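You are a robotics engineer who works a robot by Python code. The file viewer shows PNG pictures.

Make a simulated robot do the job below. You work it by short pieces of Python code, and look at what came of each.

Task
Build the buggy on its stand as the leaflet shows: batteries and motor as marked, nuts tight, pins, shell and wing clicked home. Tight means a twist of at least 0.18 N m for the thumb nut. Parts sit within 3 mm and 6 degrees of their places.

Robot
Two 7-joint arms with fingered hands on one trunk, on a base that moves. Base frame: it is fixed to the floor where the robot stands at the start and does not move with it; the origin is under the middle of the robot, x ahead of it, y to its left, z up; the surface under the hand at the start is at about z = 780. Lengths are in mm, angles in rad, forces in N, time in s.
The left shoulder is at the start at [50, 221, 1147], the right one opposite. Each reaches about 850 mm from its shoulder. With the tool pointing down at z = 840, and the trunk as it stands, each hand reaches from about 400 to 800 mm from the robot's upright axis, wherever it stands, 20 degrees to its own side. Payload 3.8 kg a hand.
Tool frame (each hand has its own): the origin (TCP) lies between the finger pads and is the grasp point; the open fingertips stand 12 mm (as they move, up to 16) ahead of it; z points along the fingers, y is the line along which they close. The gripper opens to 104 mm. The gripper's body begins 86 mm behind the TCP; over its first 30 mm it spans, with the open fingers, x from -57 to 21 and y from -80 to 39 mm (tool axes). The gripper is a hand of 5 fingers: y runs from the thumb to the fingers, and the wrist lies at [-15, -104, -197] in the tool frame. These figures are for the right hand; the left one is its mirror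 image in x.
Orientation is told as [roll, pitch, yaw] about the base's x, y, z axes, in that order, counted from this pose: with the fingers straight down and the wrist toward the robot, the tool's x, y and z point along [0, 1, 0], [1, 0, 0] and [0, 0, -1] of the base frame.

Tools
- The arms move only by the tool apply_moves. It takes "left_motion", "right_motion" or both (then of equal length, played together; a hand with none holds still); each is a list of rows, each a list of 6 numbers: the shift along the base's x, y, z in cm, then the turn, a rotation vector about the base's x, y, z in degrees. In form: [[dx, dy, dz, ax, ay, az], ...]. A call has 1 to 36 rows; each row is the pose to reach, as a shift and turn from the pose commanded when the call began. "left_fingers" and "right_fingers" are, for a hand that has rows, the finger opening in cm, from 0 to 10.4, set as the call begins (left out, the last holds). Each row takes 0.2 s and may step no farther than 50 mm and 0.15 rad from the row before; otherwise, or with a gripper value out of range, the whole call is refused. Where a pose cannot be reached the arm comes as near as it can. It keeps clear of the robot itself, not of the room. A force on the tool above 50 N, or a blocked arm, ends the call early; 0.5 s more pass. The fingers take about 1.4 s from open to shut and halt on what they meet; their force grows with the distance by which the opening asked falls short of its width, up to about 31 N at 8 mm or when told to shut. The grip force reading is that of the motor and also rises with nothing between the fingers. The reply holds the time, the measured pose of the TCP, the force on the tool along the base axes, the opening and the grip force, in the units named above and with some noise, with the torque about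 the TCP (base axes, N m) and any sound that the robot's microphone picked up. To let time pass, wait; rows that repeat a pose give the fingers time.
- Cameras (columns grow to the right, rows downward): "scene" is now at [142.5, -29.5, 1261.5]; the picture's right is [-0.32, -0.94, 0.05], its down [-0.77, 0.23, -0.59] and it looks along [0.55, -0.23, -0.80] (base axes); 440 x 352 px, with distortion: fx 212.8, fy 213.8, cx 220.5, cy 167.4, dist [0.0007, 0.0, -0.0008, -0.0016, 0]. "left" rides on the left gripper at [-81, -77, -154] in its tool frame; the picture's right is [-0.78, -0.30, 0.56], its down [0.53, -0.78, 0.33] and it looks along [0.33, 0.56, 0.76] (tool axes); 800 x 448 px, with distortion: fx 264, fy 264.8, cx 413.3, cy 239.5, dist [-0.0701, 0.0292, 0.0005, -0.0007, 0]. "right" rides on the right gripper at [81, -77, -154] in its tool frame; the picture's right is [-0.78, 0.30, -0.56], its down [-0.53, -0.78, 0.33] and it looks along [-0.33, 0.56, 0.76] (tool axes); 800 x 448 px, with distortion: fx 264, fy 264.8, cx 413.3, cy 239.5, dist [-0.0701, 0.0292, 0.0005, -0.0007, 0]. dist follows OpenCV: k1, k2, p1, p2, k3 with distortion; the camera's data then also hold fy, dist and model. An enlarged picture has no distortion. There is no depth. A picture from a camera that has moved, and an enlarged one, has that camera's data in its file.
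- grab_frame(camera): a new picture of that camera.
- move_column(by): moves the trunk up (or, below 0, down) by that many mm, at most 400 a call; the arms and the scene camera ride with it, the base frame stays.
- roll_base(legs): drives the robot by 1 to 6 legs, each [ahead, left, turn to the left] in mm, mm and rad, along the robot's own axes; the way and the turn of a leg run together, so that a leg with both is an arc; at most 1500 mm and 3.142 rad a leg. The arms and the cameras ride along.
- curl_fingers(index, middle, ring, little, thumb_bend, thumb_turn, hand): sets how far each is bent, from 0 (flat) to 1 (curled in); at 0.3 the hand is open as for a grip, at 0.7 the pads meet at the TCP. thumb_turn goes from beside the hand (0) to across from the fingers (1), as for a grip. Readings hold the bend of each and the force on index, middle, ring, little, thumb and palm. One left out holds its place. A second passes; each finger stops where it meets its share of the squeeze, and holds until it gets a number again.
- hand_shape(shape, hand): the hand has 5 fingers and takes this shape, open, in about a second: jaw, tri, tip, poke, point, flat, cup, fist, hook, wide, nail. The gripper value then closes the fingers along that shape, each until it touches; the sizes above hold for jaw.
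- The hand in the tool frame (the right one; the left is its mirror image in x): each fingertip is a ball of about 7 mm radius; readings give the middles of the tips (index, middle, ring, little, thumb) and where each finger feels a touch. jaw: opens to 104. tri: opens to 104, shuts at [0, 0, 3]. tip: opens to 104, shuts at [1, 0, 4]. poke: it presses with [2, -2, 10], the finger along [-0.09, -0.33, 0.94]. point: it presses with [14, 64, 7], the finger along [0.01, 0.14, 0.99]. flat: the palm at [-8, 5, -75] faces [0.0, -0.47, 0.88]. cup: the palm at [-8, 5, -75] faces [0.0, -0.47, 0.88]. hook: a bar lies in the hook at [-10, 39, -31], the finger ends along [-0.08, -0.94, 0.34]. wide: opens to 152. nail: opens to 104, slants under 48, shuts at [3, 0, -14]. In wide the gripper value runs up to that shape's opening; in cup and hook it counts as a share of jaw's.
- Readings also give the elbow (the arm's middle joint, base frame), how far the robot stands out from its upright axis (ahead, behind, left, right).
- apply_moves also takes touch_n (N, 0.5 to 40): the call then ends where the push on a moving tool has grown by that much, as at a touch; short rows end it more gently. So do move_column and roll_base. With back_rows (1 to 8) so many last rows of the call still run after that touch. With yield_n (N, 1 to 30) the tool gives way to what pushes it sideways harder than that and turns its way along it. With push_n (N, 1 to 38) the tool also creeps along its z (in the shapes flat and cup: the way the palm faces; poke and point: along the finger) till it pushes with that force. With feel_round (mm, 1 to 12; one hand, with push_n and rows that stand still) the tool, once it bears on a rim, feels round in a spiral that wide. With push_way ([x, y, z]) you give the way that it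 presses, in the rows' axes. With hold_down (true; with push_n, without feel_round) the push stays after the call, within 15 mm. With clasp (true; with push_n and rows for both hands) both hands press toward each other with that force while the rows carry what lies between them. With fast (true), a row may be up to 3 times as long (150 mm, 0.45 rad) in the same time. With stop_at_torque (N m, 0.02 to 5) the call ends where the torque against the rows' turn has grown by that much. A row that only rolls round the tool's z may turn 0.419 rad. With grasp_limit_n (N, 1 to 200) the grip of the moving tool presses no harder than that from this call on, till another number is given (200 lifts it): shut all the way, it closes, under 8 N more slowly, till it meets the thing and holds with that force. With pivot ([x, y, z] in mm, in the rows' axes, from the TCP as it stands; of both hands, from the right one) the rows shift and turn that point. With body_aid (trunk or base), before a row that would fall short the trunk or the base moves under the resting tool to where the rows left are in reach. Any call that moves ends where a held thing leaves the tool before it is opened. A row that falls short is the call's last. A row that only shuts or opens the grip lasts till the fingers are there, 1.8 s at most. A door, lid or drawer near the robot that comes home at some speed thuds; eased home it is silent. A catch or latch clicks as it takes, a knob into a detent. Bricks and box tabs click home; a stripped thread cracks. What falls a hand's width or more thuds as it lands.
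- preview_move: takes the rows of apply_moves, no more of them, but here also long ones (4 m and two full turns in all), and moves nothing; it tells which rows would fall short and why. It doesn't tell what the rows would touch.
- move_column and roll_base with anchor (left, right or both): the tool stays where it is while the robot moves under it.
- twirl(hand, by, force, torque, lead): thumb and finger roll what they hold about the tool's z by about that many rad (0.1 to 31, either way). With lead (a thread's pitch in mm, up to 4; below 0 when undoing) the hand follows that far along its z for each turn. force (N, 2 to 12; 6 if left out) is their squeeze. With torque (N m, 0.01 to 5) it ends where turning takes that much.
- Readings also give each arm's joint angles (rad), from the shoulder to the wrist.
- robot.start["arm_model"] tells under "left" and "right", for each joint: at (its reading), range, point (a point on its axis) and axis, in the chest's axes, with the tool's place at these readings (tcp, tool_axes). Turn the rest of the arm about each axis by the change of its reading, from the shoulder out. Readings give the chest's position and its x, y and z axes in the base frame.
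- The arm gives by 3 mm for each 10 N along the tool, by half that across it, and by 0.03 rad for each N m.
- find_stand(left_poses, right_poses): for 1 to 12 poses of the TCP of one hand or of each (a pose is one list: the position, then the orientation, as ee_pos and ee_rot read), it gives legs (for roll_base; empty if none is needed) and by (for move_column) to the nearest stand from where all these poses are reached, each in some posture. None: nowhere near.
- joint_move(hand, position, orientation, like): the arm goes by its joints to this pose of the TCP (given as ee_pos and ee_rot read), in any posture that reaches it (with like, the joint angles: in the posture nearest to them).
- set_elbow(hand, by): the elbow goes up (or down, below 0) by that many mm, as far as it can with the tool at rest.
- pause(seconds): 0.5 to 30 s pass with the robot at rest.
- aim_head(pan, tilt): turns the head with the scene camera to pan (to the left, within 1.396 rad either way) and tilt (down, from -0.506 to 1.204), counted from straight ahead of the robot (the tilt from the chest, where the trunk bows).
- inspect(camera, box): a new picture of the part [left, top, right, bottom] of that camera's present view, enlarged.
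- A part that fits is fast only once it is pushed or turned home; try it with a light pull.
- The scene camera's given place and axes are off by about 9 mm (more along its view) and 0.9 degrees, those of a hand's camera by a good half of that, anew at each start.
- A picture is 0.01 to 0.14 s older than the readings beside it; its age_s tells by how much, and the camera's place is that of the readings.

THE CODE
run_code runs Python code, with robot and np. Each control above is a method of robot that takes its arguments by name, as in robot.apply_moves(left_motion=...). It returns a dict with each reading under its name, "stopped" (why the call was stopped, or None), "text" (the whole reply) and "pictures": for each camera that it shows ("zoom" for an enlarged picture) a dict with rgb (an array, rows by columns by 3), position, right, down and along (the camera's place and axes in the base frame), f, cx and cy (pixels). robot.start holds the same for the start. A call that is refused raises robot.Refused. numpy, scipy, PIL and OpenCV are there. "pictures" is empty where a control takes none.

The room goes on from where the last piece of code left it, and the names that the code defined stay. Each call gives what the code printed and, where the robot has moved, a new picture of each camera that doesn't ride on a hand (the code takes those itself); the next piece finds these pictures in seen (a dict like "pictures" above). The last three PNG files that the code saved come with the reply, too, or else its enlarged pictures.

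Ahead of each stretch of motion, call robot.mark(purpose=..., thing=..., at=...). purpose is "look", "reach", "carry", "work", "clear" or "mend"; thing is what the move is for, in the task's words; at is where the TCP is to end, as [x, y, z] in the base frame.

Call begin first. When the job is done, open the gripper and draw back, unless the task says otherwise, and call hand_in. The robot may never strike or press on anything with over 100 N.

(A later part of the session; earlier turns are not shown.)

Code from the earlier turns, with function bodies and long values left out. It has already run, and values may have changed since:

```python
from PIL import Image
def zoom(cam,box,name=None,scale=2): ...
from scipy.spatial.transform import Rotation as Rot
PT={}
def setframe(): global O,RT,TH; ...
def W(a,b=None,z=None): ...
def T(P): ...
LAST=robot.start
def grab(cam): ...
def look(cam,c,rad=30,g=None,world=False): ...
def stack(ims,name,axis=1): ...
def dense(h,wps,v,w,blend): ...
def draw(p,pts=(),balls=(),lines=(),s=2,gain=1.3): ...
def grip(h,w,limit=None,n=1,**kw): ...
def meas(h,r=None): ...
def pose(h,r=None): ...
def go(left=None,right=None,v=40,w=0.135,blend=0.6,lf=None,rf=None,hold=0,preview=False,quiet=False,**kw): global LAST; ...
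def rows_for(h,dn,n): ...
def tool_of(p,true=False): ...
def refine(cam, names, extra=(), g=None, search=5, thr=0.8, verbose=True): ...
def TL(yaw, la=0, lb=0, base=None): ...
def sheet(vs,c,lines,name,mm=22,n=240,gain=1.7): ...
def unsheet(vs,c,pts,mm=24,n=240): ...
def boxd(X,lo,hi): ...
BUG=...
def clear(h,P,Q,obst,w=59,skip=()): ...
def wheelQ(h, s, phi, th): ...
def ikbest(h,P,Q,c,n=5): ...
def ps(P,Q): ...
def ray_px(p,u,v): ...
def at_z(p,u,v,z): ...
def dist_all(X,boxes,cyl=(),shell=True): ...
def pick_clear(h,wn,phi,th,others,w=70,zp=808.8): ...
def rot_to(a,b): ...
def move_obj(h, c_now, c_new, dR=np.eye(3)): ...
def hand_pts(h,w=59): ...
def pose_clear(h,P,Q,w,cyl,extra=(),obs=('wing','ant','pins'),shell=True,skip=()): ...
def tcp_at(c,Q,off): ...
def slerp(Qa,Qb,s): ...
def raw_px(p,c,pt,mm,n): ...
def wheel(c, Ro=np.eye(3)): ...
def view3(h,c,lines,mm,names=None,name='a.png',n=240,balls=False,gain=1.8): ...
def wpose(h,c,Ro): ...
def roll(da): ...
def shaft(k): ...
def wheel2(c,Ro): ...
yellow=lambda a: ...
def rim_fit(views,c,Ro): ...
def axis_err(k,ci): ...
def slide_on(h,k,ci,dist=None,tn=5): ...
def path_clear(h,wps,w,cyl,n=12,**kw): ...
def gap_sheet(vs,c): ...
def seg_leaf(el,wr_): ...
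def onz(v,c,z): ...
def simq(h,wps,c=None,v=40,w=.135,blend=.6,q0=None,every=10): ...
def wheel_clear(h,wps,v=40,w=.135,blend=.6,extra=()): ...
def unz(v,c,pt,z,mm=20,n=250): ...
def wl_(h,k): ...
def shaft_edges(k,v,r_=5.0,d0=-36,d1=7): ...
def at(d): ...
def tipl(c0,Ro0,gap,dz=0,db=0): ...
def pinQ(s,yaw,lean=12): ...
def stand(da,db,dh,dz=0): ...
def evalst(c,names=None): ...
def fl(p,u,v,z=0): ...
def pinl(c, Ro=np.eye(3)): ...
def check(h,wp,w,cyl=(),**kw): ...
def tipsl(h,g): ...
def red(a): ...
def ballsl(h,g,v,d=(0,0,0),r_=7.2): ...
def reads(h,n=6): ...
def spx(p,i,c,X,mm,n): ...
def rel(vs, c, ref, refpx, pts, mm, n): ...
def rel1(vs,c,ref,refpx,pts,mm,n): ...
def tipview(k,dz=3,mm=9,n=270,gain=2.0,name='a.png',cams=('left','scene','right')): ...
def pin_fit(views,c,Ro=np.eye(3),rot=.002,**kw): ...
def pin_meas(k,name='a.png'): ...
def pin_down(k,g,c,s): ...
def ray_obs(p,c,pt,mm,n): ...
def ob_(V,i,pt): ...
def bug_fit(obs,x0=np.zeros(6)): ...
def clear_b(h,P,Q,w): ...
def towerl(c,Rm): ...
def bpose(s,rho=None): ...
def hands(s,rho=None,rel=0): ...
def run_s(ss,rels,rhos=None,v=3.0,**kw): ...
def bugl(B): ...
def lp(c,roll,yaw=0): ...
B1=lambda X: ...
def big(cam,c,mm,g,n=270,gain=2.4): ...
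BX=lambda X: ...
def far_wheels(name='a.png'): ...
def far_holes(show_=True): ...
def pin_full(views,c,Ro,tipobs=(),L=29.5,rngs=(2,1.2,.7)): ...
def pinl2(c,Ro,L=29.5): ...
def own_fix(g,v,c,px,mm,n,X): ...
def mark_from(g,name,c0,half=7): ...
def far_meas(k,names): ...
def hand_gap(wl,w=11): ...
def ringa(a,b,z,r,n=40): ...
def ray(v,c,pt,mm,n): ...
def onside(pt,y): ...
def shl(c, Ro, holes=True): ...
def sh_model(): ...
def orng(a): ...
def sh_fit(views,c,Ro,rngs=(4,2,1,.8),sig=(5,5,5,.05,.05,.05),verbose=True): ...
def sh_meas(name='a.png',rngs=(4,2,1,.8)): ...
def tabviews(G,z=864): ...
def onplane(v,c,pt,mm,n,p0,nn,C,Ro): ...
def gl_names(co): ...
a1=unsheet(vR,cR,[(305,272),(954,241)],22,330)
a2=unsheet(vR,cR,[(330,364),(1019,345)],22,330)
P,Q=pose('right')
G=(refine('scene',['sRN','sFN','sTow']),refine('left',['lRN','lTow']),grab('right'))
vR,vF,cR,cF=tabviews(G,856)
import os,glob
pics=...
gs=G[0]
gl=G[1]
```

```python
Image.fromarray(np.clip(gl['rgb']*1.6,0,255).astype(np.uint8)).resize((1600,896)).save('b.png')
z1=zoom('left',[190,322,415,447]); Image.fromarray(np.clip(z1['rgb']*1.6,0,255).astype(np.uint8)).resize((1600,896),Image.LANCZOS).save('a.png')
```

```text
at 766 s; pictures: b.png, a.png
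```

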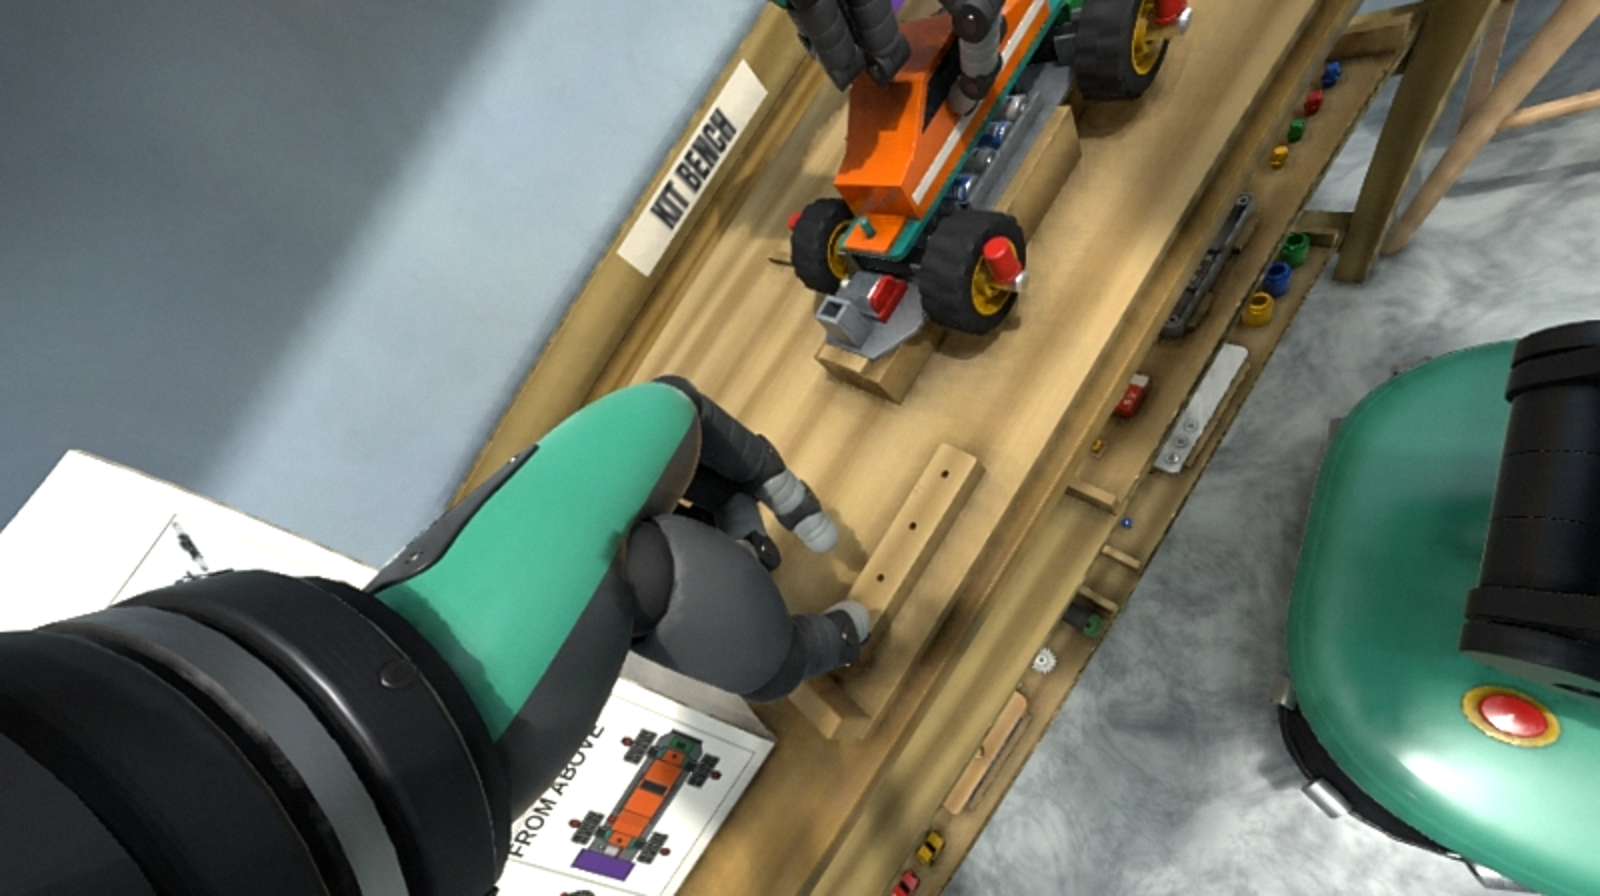

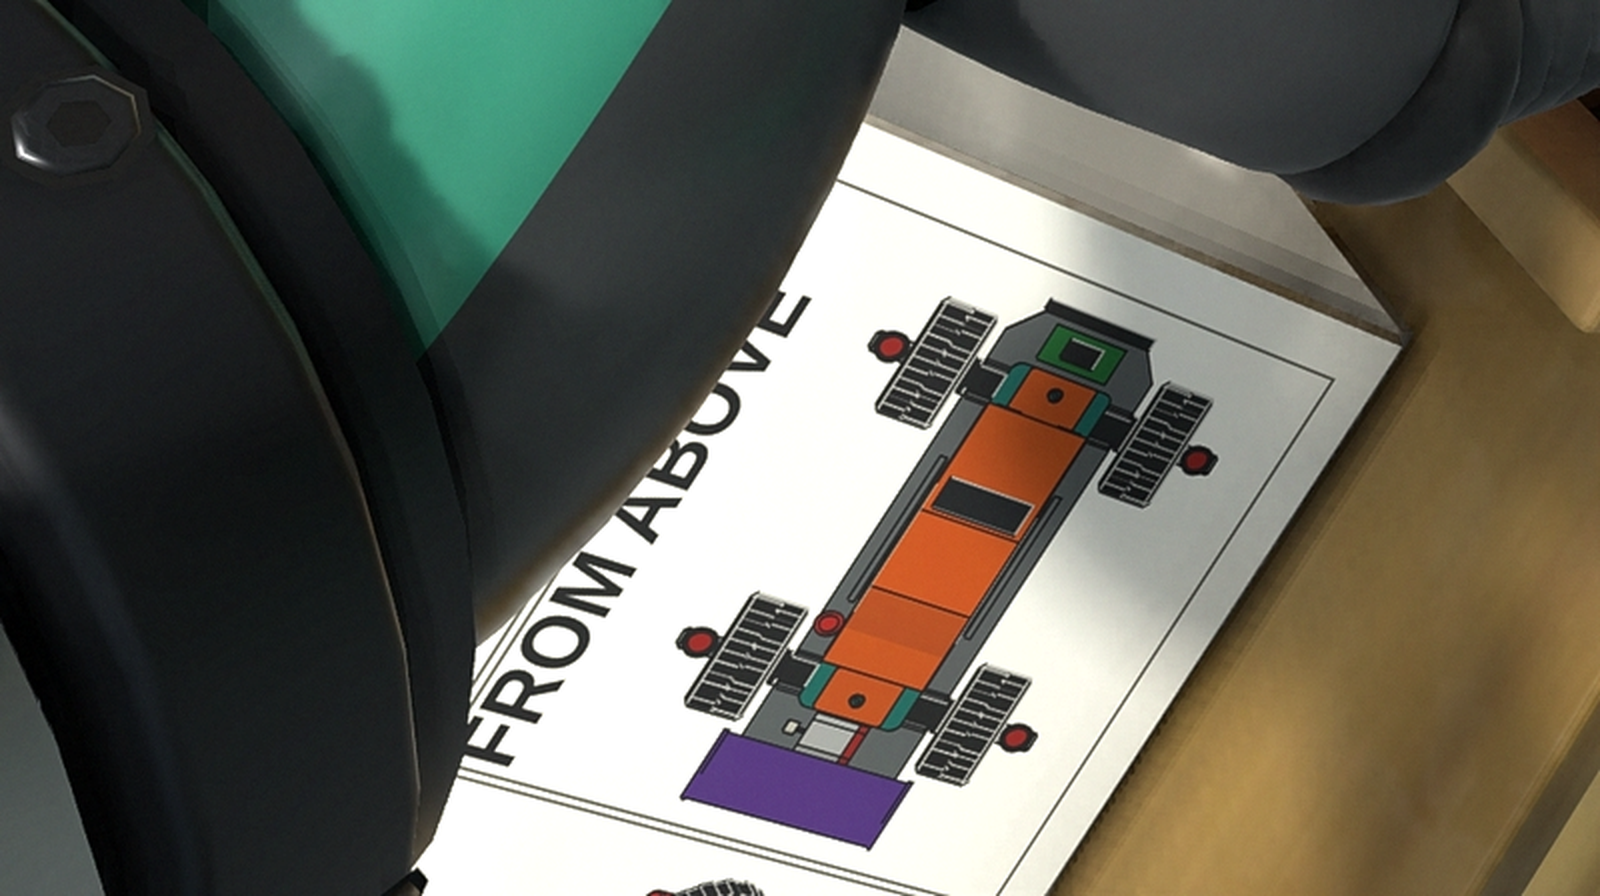

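View /workdir/runs/start0/z1.png

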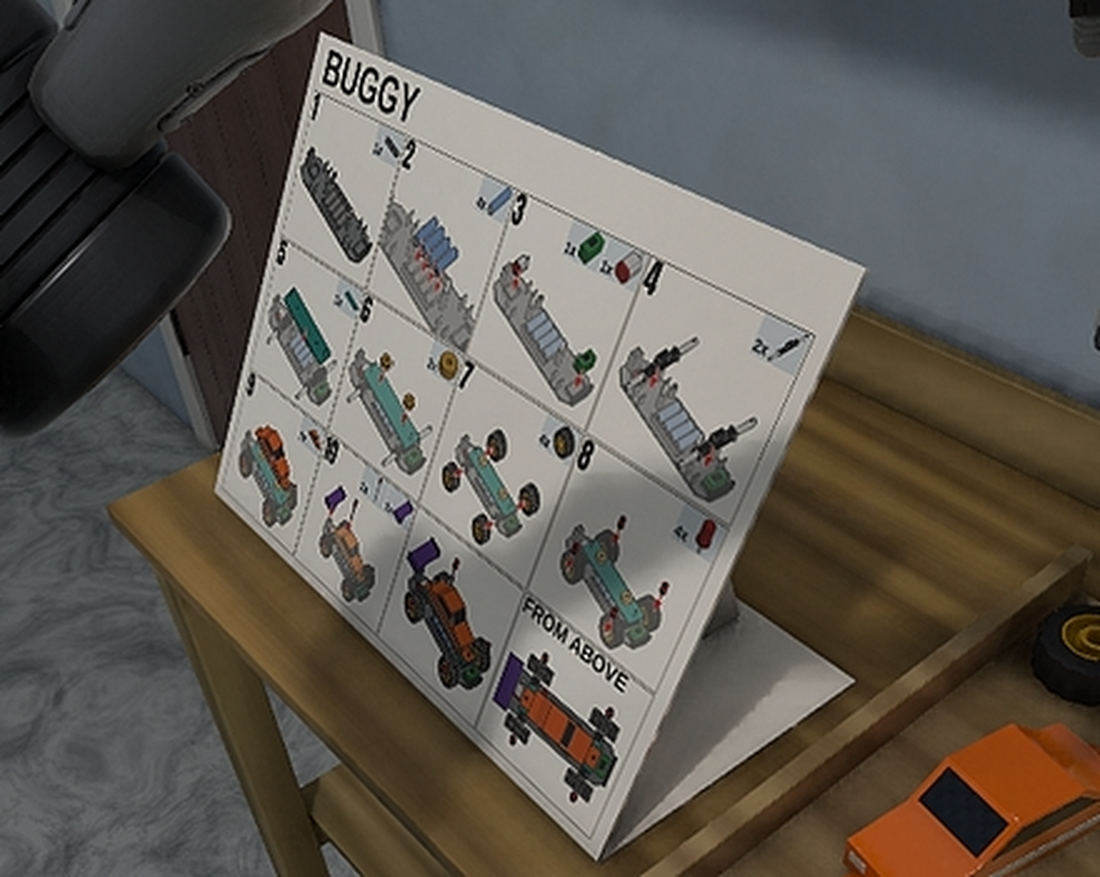

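```python
gs=refine('scene',['ridge']); c=np.array([189,-147,825.]); v=look('scene',c,62*1.15,gs)
for nm,pt,z in (('far top L',(254,67),849),('far top R',(441,78),849),('near top L',(247,390),849),('near top R',(450,398),849),('near bot L',(238,466),833),('near bot R',(437,478),833),('far bot L',(245,147),833)):
    print(nm,unz(v,c,pt,z,62,330).round(1))
print([T(PT[k]).round(1) for k in ('wg2','wg3','wg4','antsock','asock')])
P,Q=pose('right'); Qw=TL(0); Ph=np.array([189,-147.7,872.])
wr=[(P+[0,0,25],Q,20),(P+[6,-4,62],TL(172)),((75,-55,955),TL(112)),((160,-125,925),TL(40)),(Ph+[0,0,22],TL(3)),(Ph,Qw,14)]
print(check('right',wr,104), dense('right',wr,40,.14,.6)[2])
```

```text
scene marks ['ridge'] corr [ 0.17  0.06 -0.04] [-0.1  0.4  0. ] res 0.01  
far top L [ 230.4 -129.6  849. ]
far top R [ 230.6 -164.7  849. ]
near top L [ 144.4 -129.2  849. ]
near top R [ 145.5 -164.9  849. ]
near bot L [ 143.3 -129.2  833. ]
near bot R [ 143.3 -165.   833. ]
far bot L [ 228.7 -129.5  833. ]
[array([ 233.6, -165.2,  847.1]), array([ 145.8, -164.3,  848.8]), array([ 144.4, -129. ,  849.2]), array([ 30.5,  50. , 840.2]), array([ 30.5,  50. , 840.2])]
right err 0.0 margin 0.26 [ 1.36  0.81 -1.35  1.68  0.74 -1.28  1.18] [ -94. -439. 1080.] [(35.2, 5), (51.4, 5), (72.4, 1), (69.0, 6), (33.7, 1), (14.6, 0)]
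True 27.150000000000002
at 766 s; pictures: 2506_zoom.png, 2507_zoom.png
```

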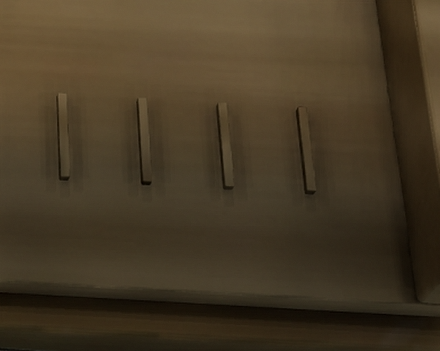

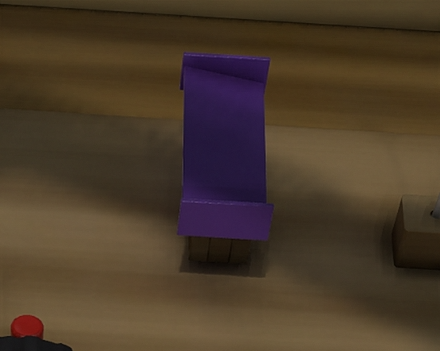

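```python
P,Q=pose('right')
robot.mark(purpose='clear',thing='shell',at=W(P+[0,0,-2]).tolist())
r=go(right=[(P+[0,0,-2.2],Q,3)],blend=.2)
r=grip('right',70)
BUG.append(((-25,-67,850),(25,67,877))); BUG.append(((-25,-32,850),(25,51,896)))
P,Q=pose('right'); Ph=np.array([187.2,-147.8,870.])
wr=[(P+[0,0,25],Q,20),(P+[6,-4,64],TL(172)),((75,-55,955),TL(112)),((160,-125,925),TL(40)),(Ph+[0,0,22],TL(3)),(Ph,Qw,14)]
if check('right',wr,104):
    robot.mark(purpose='reach',thing='wing',at=W(Ph-[0,0,26]).tolist())
    r=go(right=wr,rf=104,w=.14); print(r['right_fingertips'])
    gs=refine('scene',['ridge']); gr=grab('right'); c=np.array([187,-147,835.]); vW=[look('scene',c,75,gs),look('right',c,75,gr)]
    sheet(vW,c,[],'a.png',70,450,2.2)
```

```text
t 766.5 stopped: None
right T [ -3.4   7.5 878.1] yaw 179.7 z [ 0.001 -0.001 -1.   ] F [ 0.4 -0.3 -3.3] M [0.01 0.01 0.03] w 36.7 gf 26.7 ff [12.6, 13.4, 0.0, 0.0, 26.9, 0.0]
   q [ 1.5   0.21 -1.45  1.14  1.95 -1.8  -1.92] el [ -56. -266. 1091.] tips [8.0, 25.6, 3.7] [-0.5, -30.4, 3.5]
  > right_touch: [[7.9, 22.2, 4.5], [-7.9, 21.8, 2.7], -, -, [0.0, -25.9, 3.5]]
t 768.2 stopped: None
right T [ -3.5   6.3 880.1] yaw 179.7 z [ 0.001 -0.001 -1.   ] F [0.2 1.  0.4] M [ 0.    0.   -0.02] w 72.0 gf 0.1 ff [0.0, 0.0, 0.0, 0.0, 0.0, 0.0]
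   q [ 1.5   0.21 -1.45  1.14  1.95 -1.8  -1.92] el [ -57. -269. 1091.] tips [8.7, 42.4, 3.5] [-0.7, -43.6, 3.0]
right err 0.0 margin 0.27 [ 1.35  0.81 -1.35  1.68  0.73 -1.28  1.18] [ -95. -440. 1079.] [(7.0, 10), (23.7, 5), (39.3, 1), (52.6, 1), (31.2, 1), (12.0, 0)]
t 774.3 stopped: None
right T [ 188.5 -148.1  869.7] yaw -0.3 z [ 0.001 -0.003 -1.   ] F [0.7 0.7 0.5] M [-0.01  0.03  0.  ] w 94.8 gf 0.0 ff [0.0, 0.0, 0.1, 0.0, 0.1, 0.0]
   q [ 1.53  0.83 -1.57  1.69  0.82 -1.2   1.26] el [ -89. -441. 1111.] tips [8.9, 58.9, 3.0] [-0.5, -58.6, 1.6]
[[8.9, 58.9, 3.0], [-9.0, 59.7, 3.3], [-25.0, -6.9, -54.8], [-36.4, -8.0, -61.6], [-0.5, -58.6, 1.6]]
scene marks ['ridge'] corr [ 0.18  0.04 -0.05] [-0.1  0.4  0. ] res 0.01
at 775 s; pictures: scene, a.png
```

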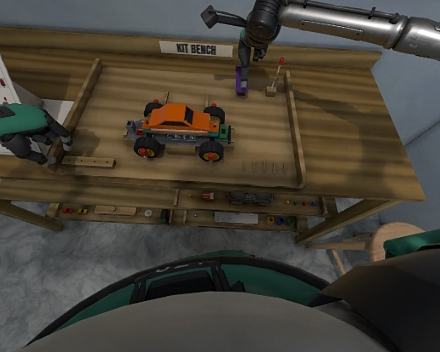

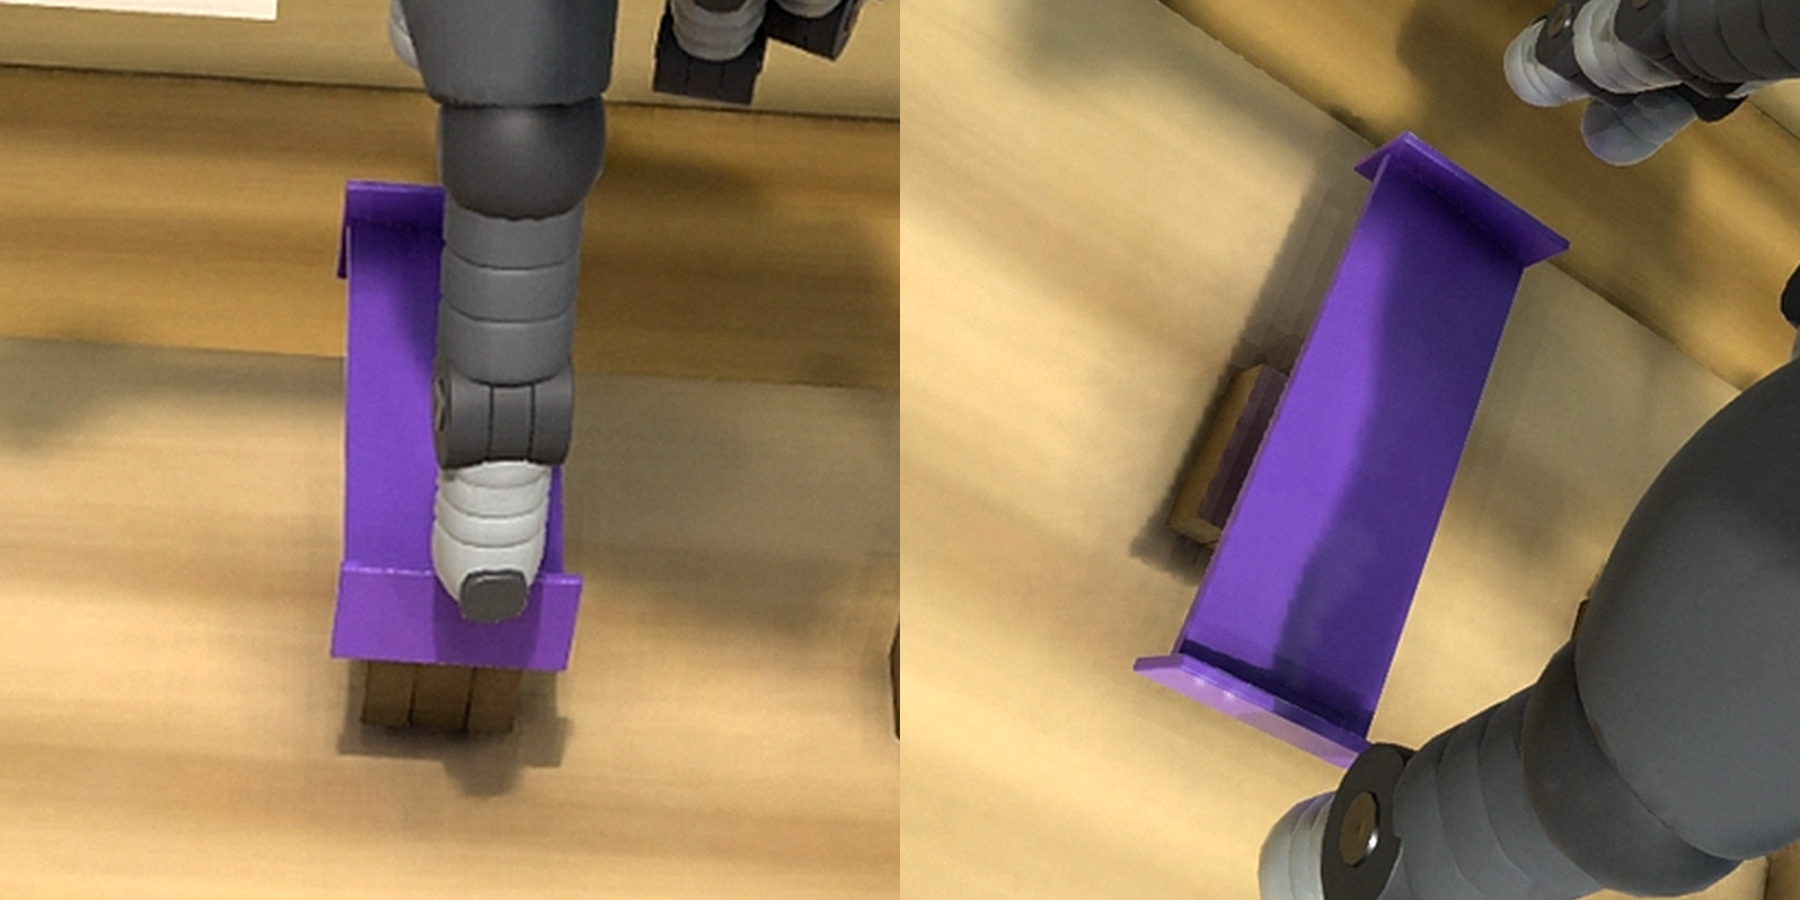

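```python
pts={'fT':[(347,183),(1408,133)],'nT':[(341,566),(1177,657)],'nB':[(332,655),(1134,669)],'fB':[(337,275),(1354,167)]}
X={k:unsheet(vW,c,p,70,450) for k,p in pts.items()}
for k,p,z in (('fT',(1408,133),848.5),('fT-',(1569,244),848.5),('nT',(1177,657),848.5),('nB',(1134,669),833),('fB',(1354,167),833)): print(k,unz(vW[1],c,p,z,70,450).round(1))
Pt_,Qt_=tool_of(gr,True); print(T(Pt_).round(1))
def tipsl(h,g):
    P,Q=tool_of(g,True); return [(P+Q@np.array(t),7) for t in np.array(LAST[h+'_fingertips'])[[0,1,4]]]
im=[np.array(draw(v_,balls=tipsl('right',gr),s=2.2 if i==0 else 1.2,gain=2.0)) for i,v_ in enumerate([look('scene',np.array([187,-147,860.]),60,gs),look('right',np.array([187,-147,860.]),70,gr)])]
h_=min(i.shape[0] for i in im); stack([i[:h_] for i in im],'a.png')
```

```text
[ 233.84 -129.83  846.73] res px [[4.6, -3.5], [-5.3, 0.0]]
[ 147.29 -129.44  846.48] res px [[2.0, -0.9], [-2.6, -0.2]]
[ 146.24 -129.9   830.72] res px [[3.6, -1.5], [-4.4, -0.5]]
[ 233.03 -129.62  830.24] res px [[2.9, -1.9], [-3.1, -0.2]]
fT [ 233.2 -130.   848.5]
fT- [ 233.1 -165.   848.5]
nT [ 147.  -129.   848.5]
nB [ 146.1 -129.7  833. ]
fB [ 231.7 -129.2  833. ]
[ 189.3 -148.6  869.5]
at 778 s; pictures: a.png
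```

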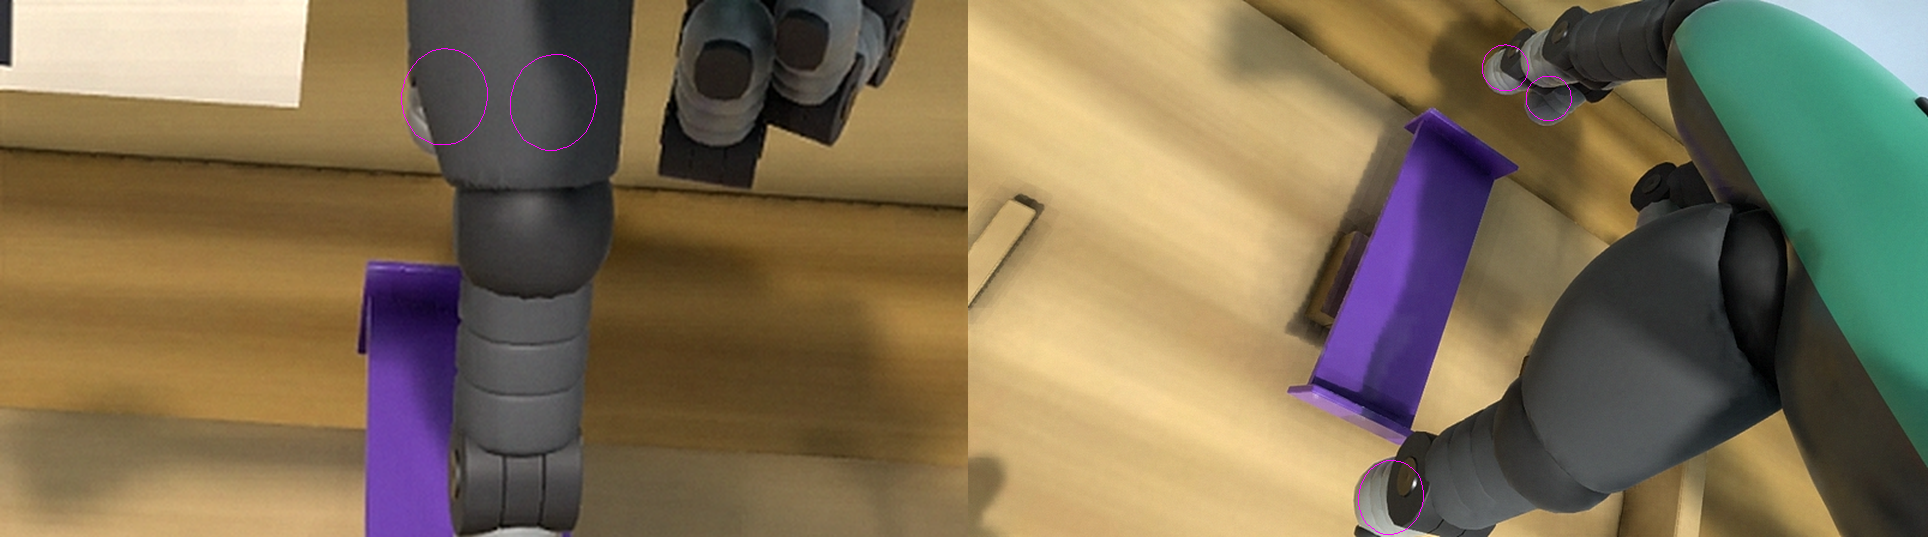

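```python
P,Q=pose('right'); Pg=P+[2.0,1.1,-27.2]
robot.mark(purpose='reach',thing='wing',at=W(Pg).tolist())
r=go(right=[(P+[2.0,1.1,-9],Q,8),(Pg,Q,8)],blend=.4,touch_n=4)
if not r['stopped']:
    r=grip('right',0,12); print(r['right_fingertips'])
gs=refine('scene',['ridge']); gr=grab('right'); c=np.array([189,-147,835.]); vW=[look('scene',c,75,gs),look('right',c,75,gr)]
sheet(vW,c,[],'a.png',70,450,2.2);
```

```text
t 779.4 stopped: None
right T [ 190.7 -146.7  840.7] yaw -0.1 z [ 0.001 -0.003 -1.   ] F [-0.2 -0.4  0.2] M [-0.02 -0.05  0.02] w 94.8 gf 0.1 ff [0.1, 0.0, 0.0, 0.0, 0.0, 0.0]
   q [ 1.48  0.8  -1.58  1.65  0.77 -1.16  1.28] el [ -90. -434. 1098.] tips [8.9, 58.9, 3.0] [-0.5, -58.6, 1.6]
t 780.6 stopped: None
right T [ 190.9 -146.8  840.7] yaw -0.1 z [ 0.001 -0.003 -1.   ] F [-0.5  0.3  0.2] M [ 0.02  0.01 -0.02] w 83.8 gf 12.5 ff [3.0, 1.8, 0.0, 0.0, 5.3, 0.0]
   q [ 1.48  0.81 -1.58  1.65  0.77 -1.16  1.28] el [ -90. -434. 1098.] tips [9.3, 48.8, 3.6] [-0.8, -49.7, 3.1]
  > right_touch: [[8.8, 44.4, 0.1], [-9.2, 44.4, 4.4], -, -, [-0.7, -44.6, -1.0]]
[[9.3, 48.8, 3.6], [-8.9, 50.0, 4.0], [-24.7, -7.5, -55.9], [-36.4, -8.0, -61.6], [-0.8, -49.7, 3.1]]
scene marks ['ridge'] corr [ 0.16  0.02 -0.04] [-0.   0.4  0. ] res 0.01
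at 781 s; pictures: scene, a.png
```

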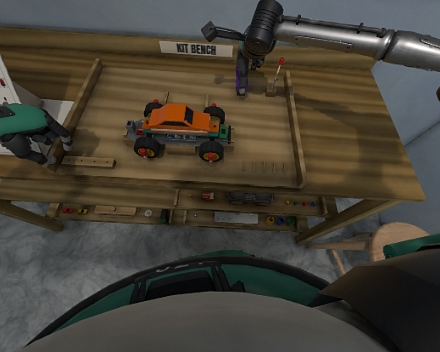

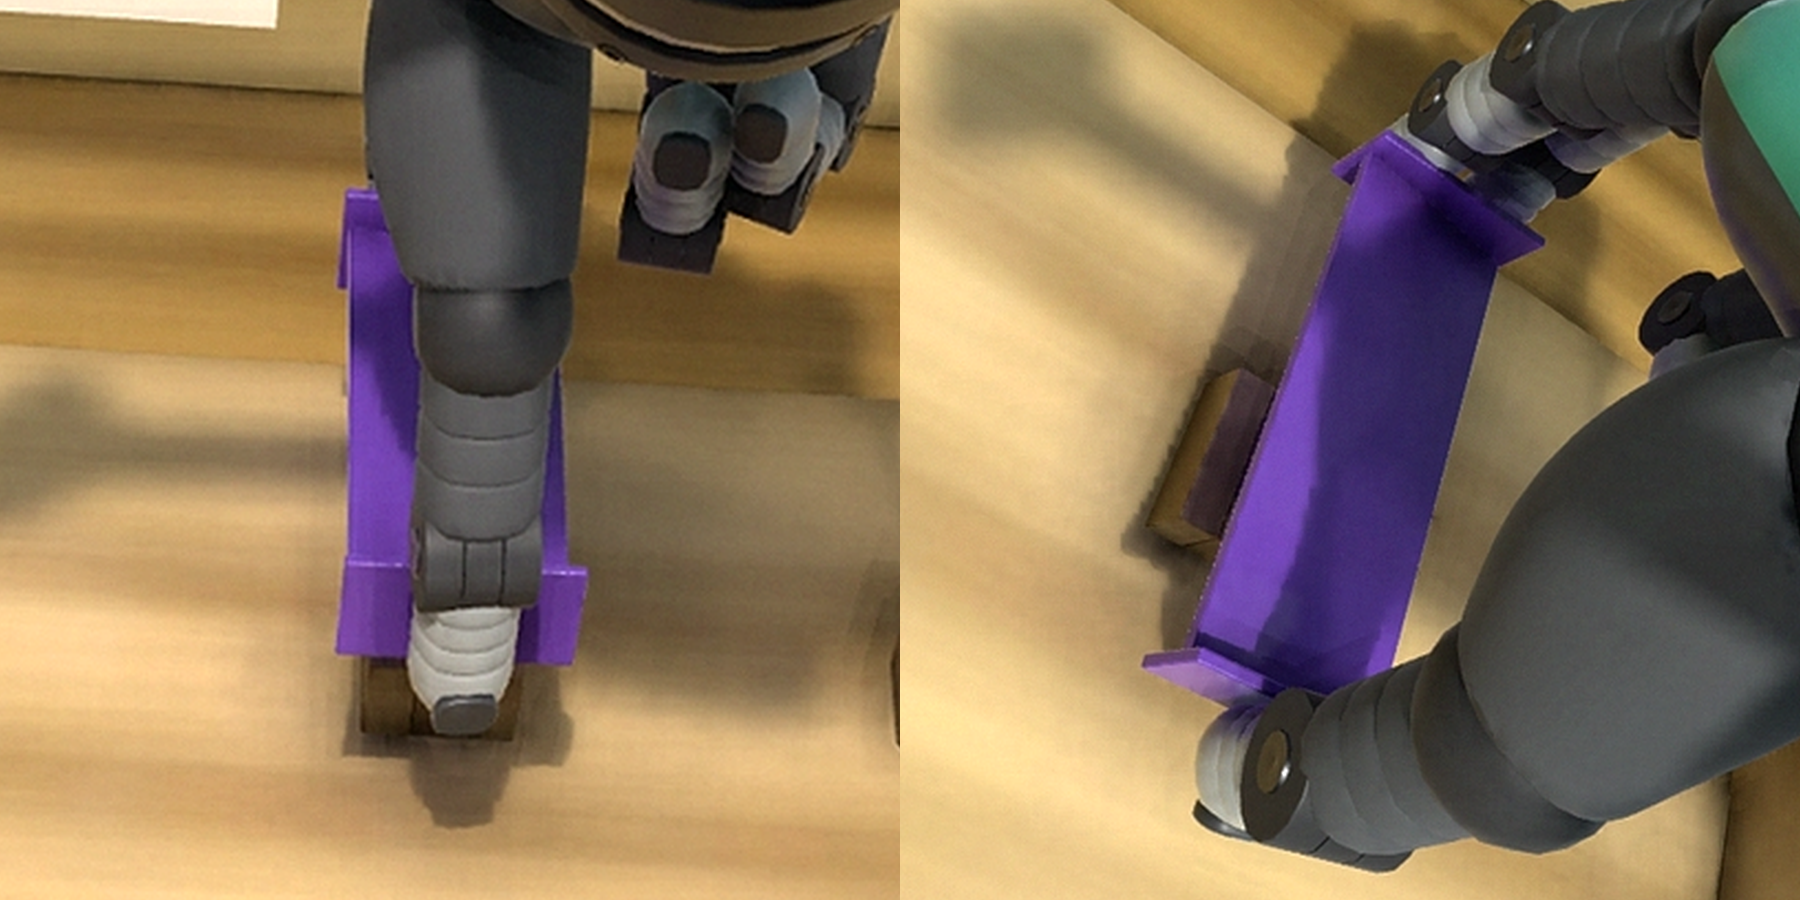

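```python
def gap2(wr,w):
    PL,QL=meas('left'); A=hand_pts('left',22); XL=PL+A[:,:3]@(RT.T@QL).T; P_,qq,n=dense('right',wr,40,.135,.6); B=hand_pts('right',w); out=[]
    for i in list(range(0,len(P_),10))+[len(P_)-1]:
        X_=P_[i]+B[:,:3]@(RT.T@Rot.from_quat(qq[i]).as_matrix()).T; D=np.linalg.norm(X_[:,None]-XL[None],axis=2)-B[:,3:4]-A[None,:,3]; out.append((D.min(),np.unravel_index(D.argmin(),D.shape)))
    return min(out)
ct=np.array([0,125,850.]); gl=grab('left'); vT=[look('scene',ct,22,gs),look('left',ct,22,gl)]; sheet(vT,ct,[],'a.png',18,400,2.0)
P,Q=pose('right'); Ph=np.array([1,125,906.])
wr=[(P+[0,0,30],Q,12),(P+[-6,12,70],Q,30),((135,0,935),Q),((70,105,935),Q),(Ph+[3,-1,16],Q,30),(Ph,Q,10)]
print(gap2(wr+[(Ph-[0,0,25],Q)],86)); o=simq('right',wr); print(min(x[3] for x in o),o[-1][1].round(2),o[-1][4].round())
print(robot.preview_move(right_motion=rows_for('right',dense('right',wr+[(Ph-[0,0,25],Q)],40,.135,.6),20))['text'][:300])
```

```text
(np.float64(18.86121704410273), (np.int64(21), np.int64(20)))
0.41389238659479766 [ 1.79  0.01 -1.78  1.57  1.03 -1.52  1.86] [ -67. -211. 1169.]
every row is in reach
right fingertips at the last pose, as now bent (base frame): [[475.0, -15.0, 876.0], [470.0, -32.0, 876.0], [411.0, -29.0, 936.0], [406.0, -39.0, 942.0], [378.0, 8.0, 877.0]]
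at 781 s; pictures: scene, a.png
```

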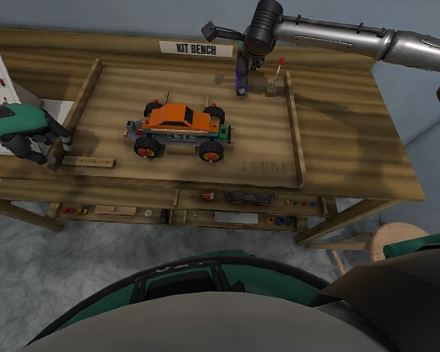

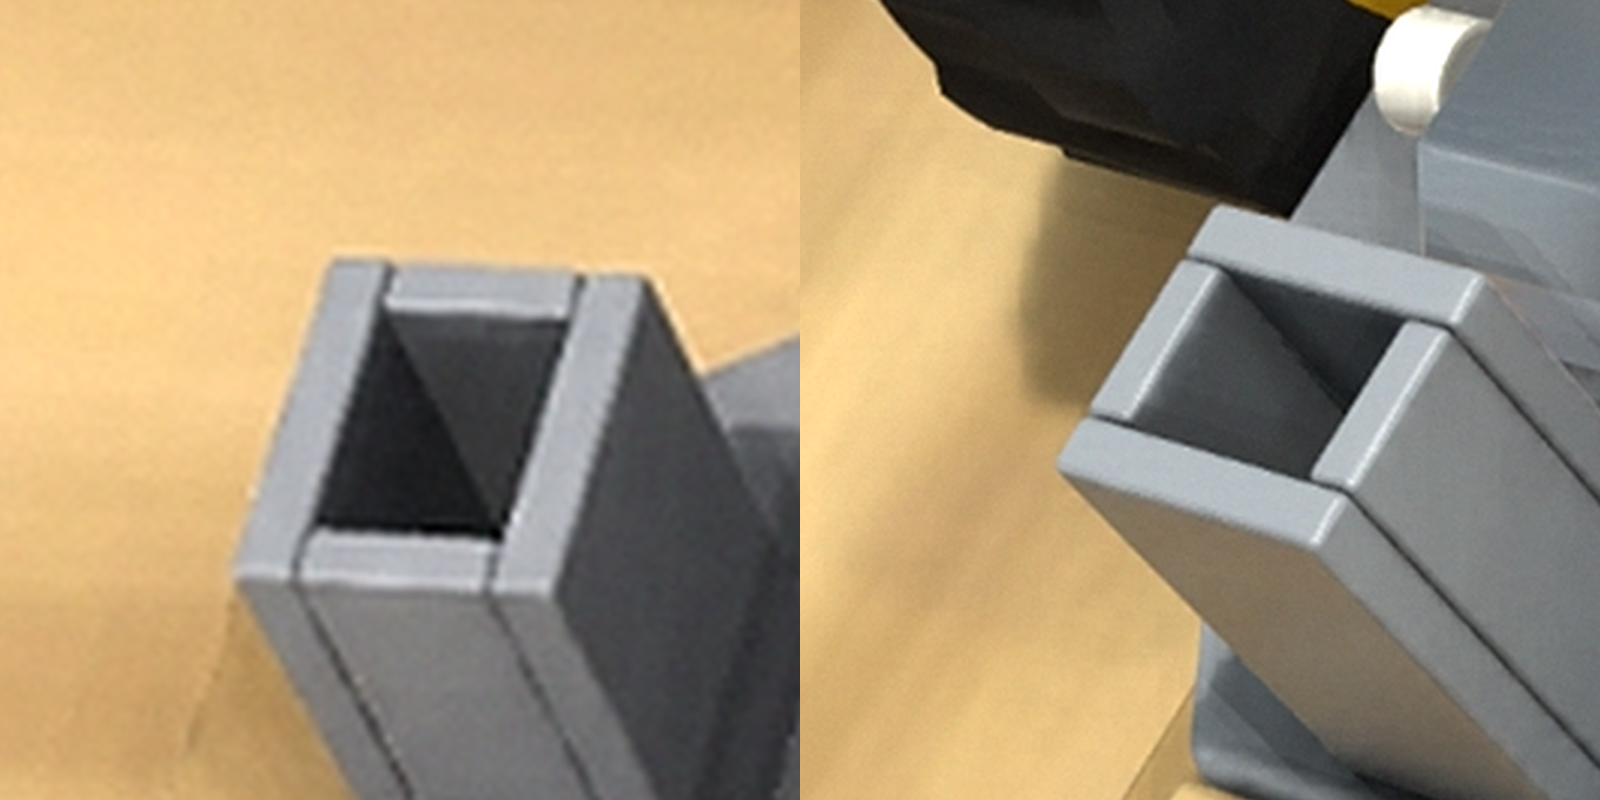

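```python
TW=np.array([unsheet(vT,ct,p,18,400) for p in ([(331,257),(1056,465)],[(647,275),(1219,205)],[(553,595),(1485,275)],[(233,580),(1321,548)])]); TWc=TW.mean(0); print(TWc)
mark_from(gs,'sTow',np.array([TWc[0],TWc[1],TWc[2]]),8); mark_from(gl,'lTow',TWc,8)
mark_from(gs,'sRN',np.array([-74.1,76.4,851.6]),8); mark_from(gl,'lRN',np.array([-74.1,76.4,851.6]),8); mark_from(gs,'sFN',np.array([-75,-75.4,851.6]),8)
Ph=np.array([TWc[0]+1.2,TWc[1],906.])
wr=[(P+[0,0,30],Q,12),(P+[-6,12,70],Q,30),((135,0,935),Q),((70,105,935),Q),(Ph+[3,-1,16],Q,30),(Ph,Q,10)]
robot.mark(purpose='carry',thing='wing into the rear tower',at=W(Ph-[0,0,20]).tolist())
r=go(right=wr,grasp_limit_n=16)
def wingviews(z=868,mm=34,n=330):
    gs=refine('scene',['sRN','sFN']); gl=refine('left',['lRN']); gr=grab('right'); c=np.array([TWc[0],TWc[1],z])
    vs=[look(cm,c,mm*1.15,g_) for cm,g_ in (('scene',gs),('left',gl),('right',gr))]; sheet(vs,c,[],'a.png',mm,n,2.4); return (gs,gl,gr),vs,c
G,vs,cw=wingviews(875,50)
```

```text
[  7.34 129.86 849.95] res px [[5.1, 13.8], [-13.2, -4.0]]
[  7.52 115.7  849.76] res px [[4.8, 13.9], [-13.3, -4.1]]
[-10.61 115.68 849.69] res px [[3.5, 11.3], [-10.9, -3.6]]
[-10.92 129.78 849.74] res px [[4.1, 12.5], [-12.2, -3.9]]
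[ -1.66799742 122.75370939 849.78669688]
t 784.5 stopped: None
right T [  1.  121.9 906.3] yaw -0.1 z [ 0.001 -0.003 -1.   ] F [-0.2  0.  -0.7] M [0.04 0.   0.02] w 82.1 gf 15.7 ff [8.9, 6.9, 0.1, 0.0, 15.7, 0.0]
   q [ 1.58  0.05 -1.58  1.59  0.8  -1.69  1.74] el [ -64. -220. 1112.] tips [9.3, 48.8, 3.6] [0.6, -49.4, 2.6]
  > right_touch: [[9.2, 44.3, 1.8], [-9.1, 44.3, 3.9], -, -, [-0.1, -43.2, 2.1]]
scene marks ['sRN', 'sFN'] corr [ 0.19  0.05 -0.04] [-0.1  0.3 -0. ] res 0.01  
left marks ['lRN'] corr [ 0.74 -1.11 -0.67] [1.2 0.8 0. ] res 0.04 true tcp [-107.9  231.9  875.5]
at 785 s; pictures: scene, a.png
```

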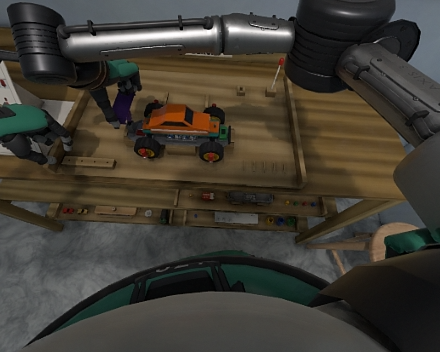

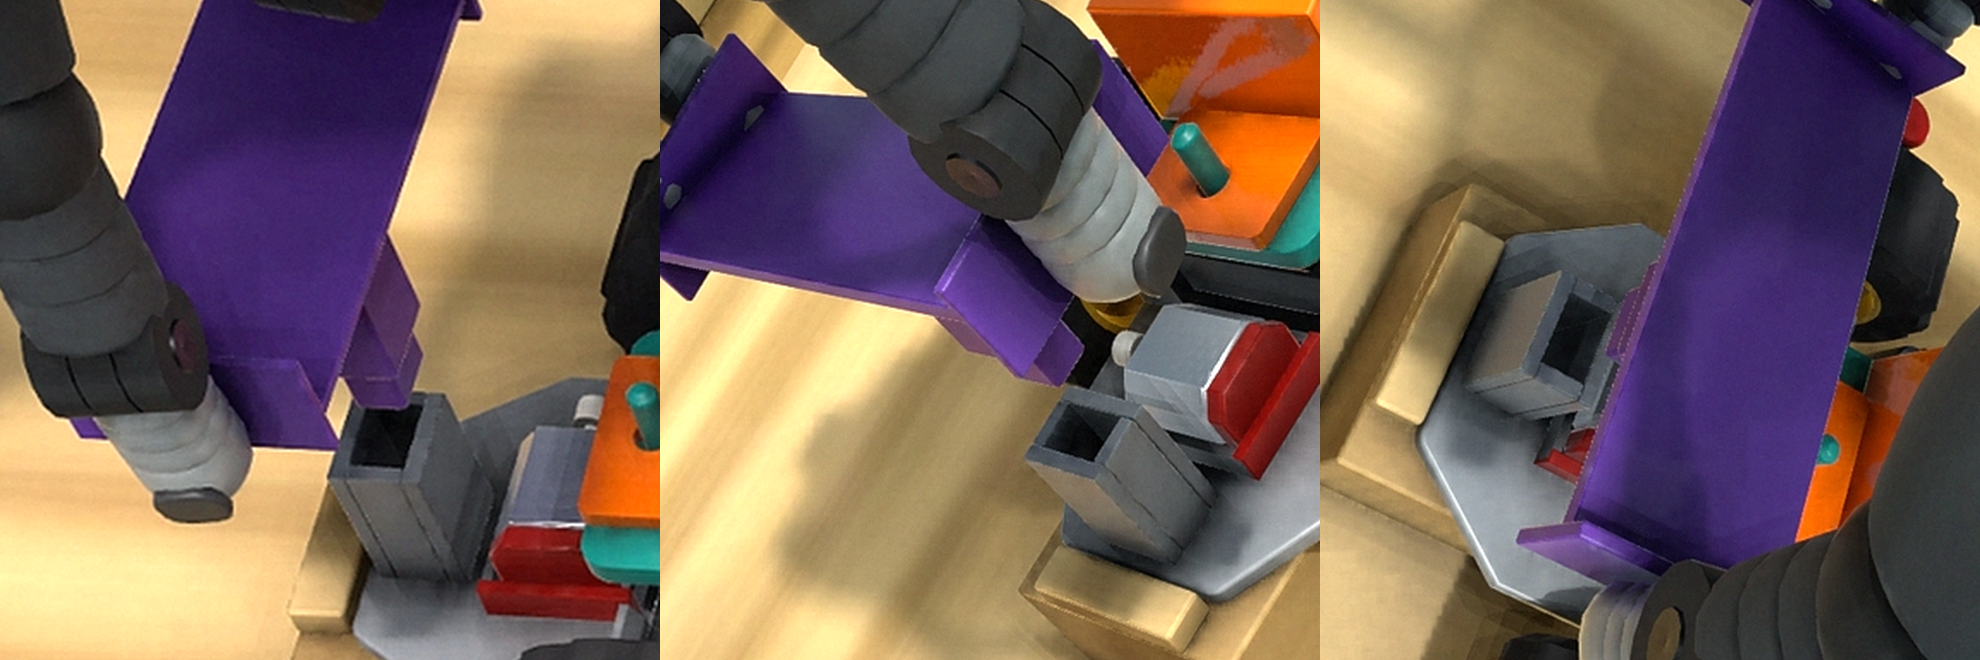

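```python
G,vs,cw=wingviews(860,22,330)
c=np.array([0,123,895.]); vb=[look(cm,c,70,g_) for cm,g_ in zip(('scene','left','right'),G)]; sheet(vb,c,[],'b.png',66,330,2.4);
```

```text
scene marks ['sRN', 'sFN'] corr [ 0.19  0.05 -0.03] [-0.1  0.3 -0. ] res 0.01  
left marks ['lRN'] corr [ 0.73 -1.09 -0.66] [1.1 0.8 0. ] res 0.04 true tcp [-107.9  231.9  875.5]
at 785 s; pictures: a.png, b.png
```

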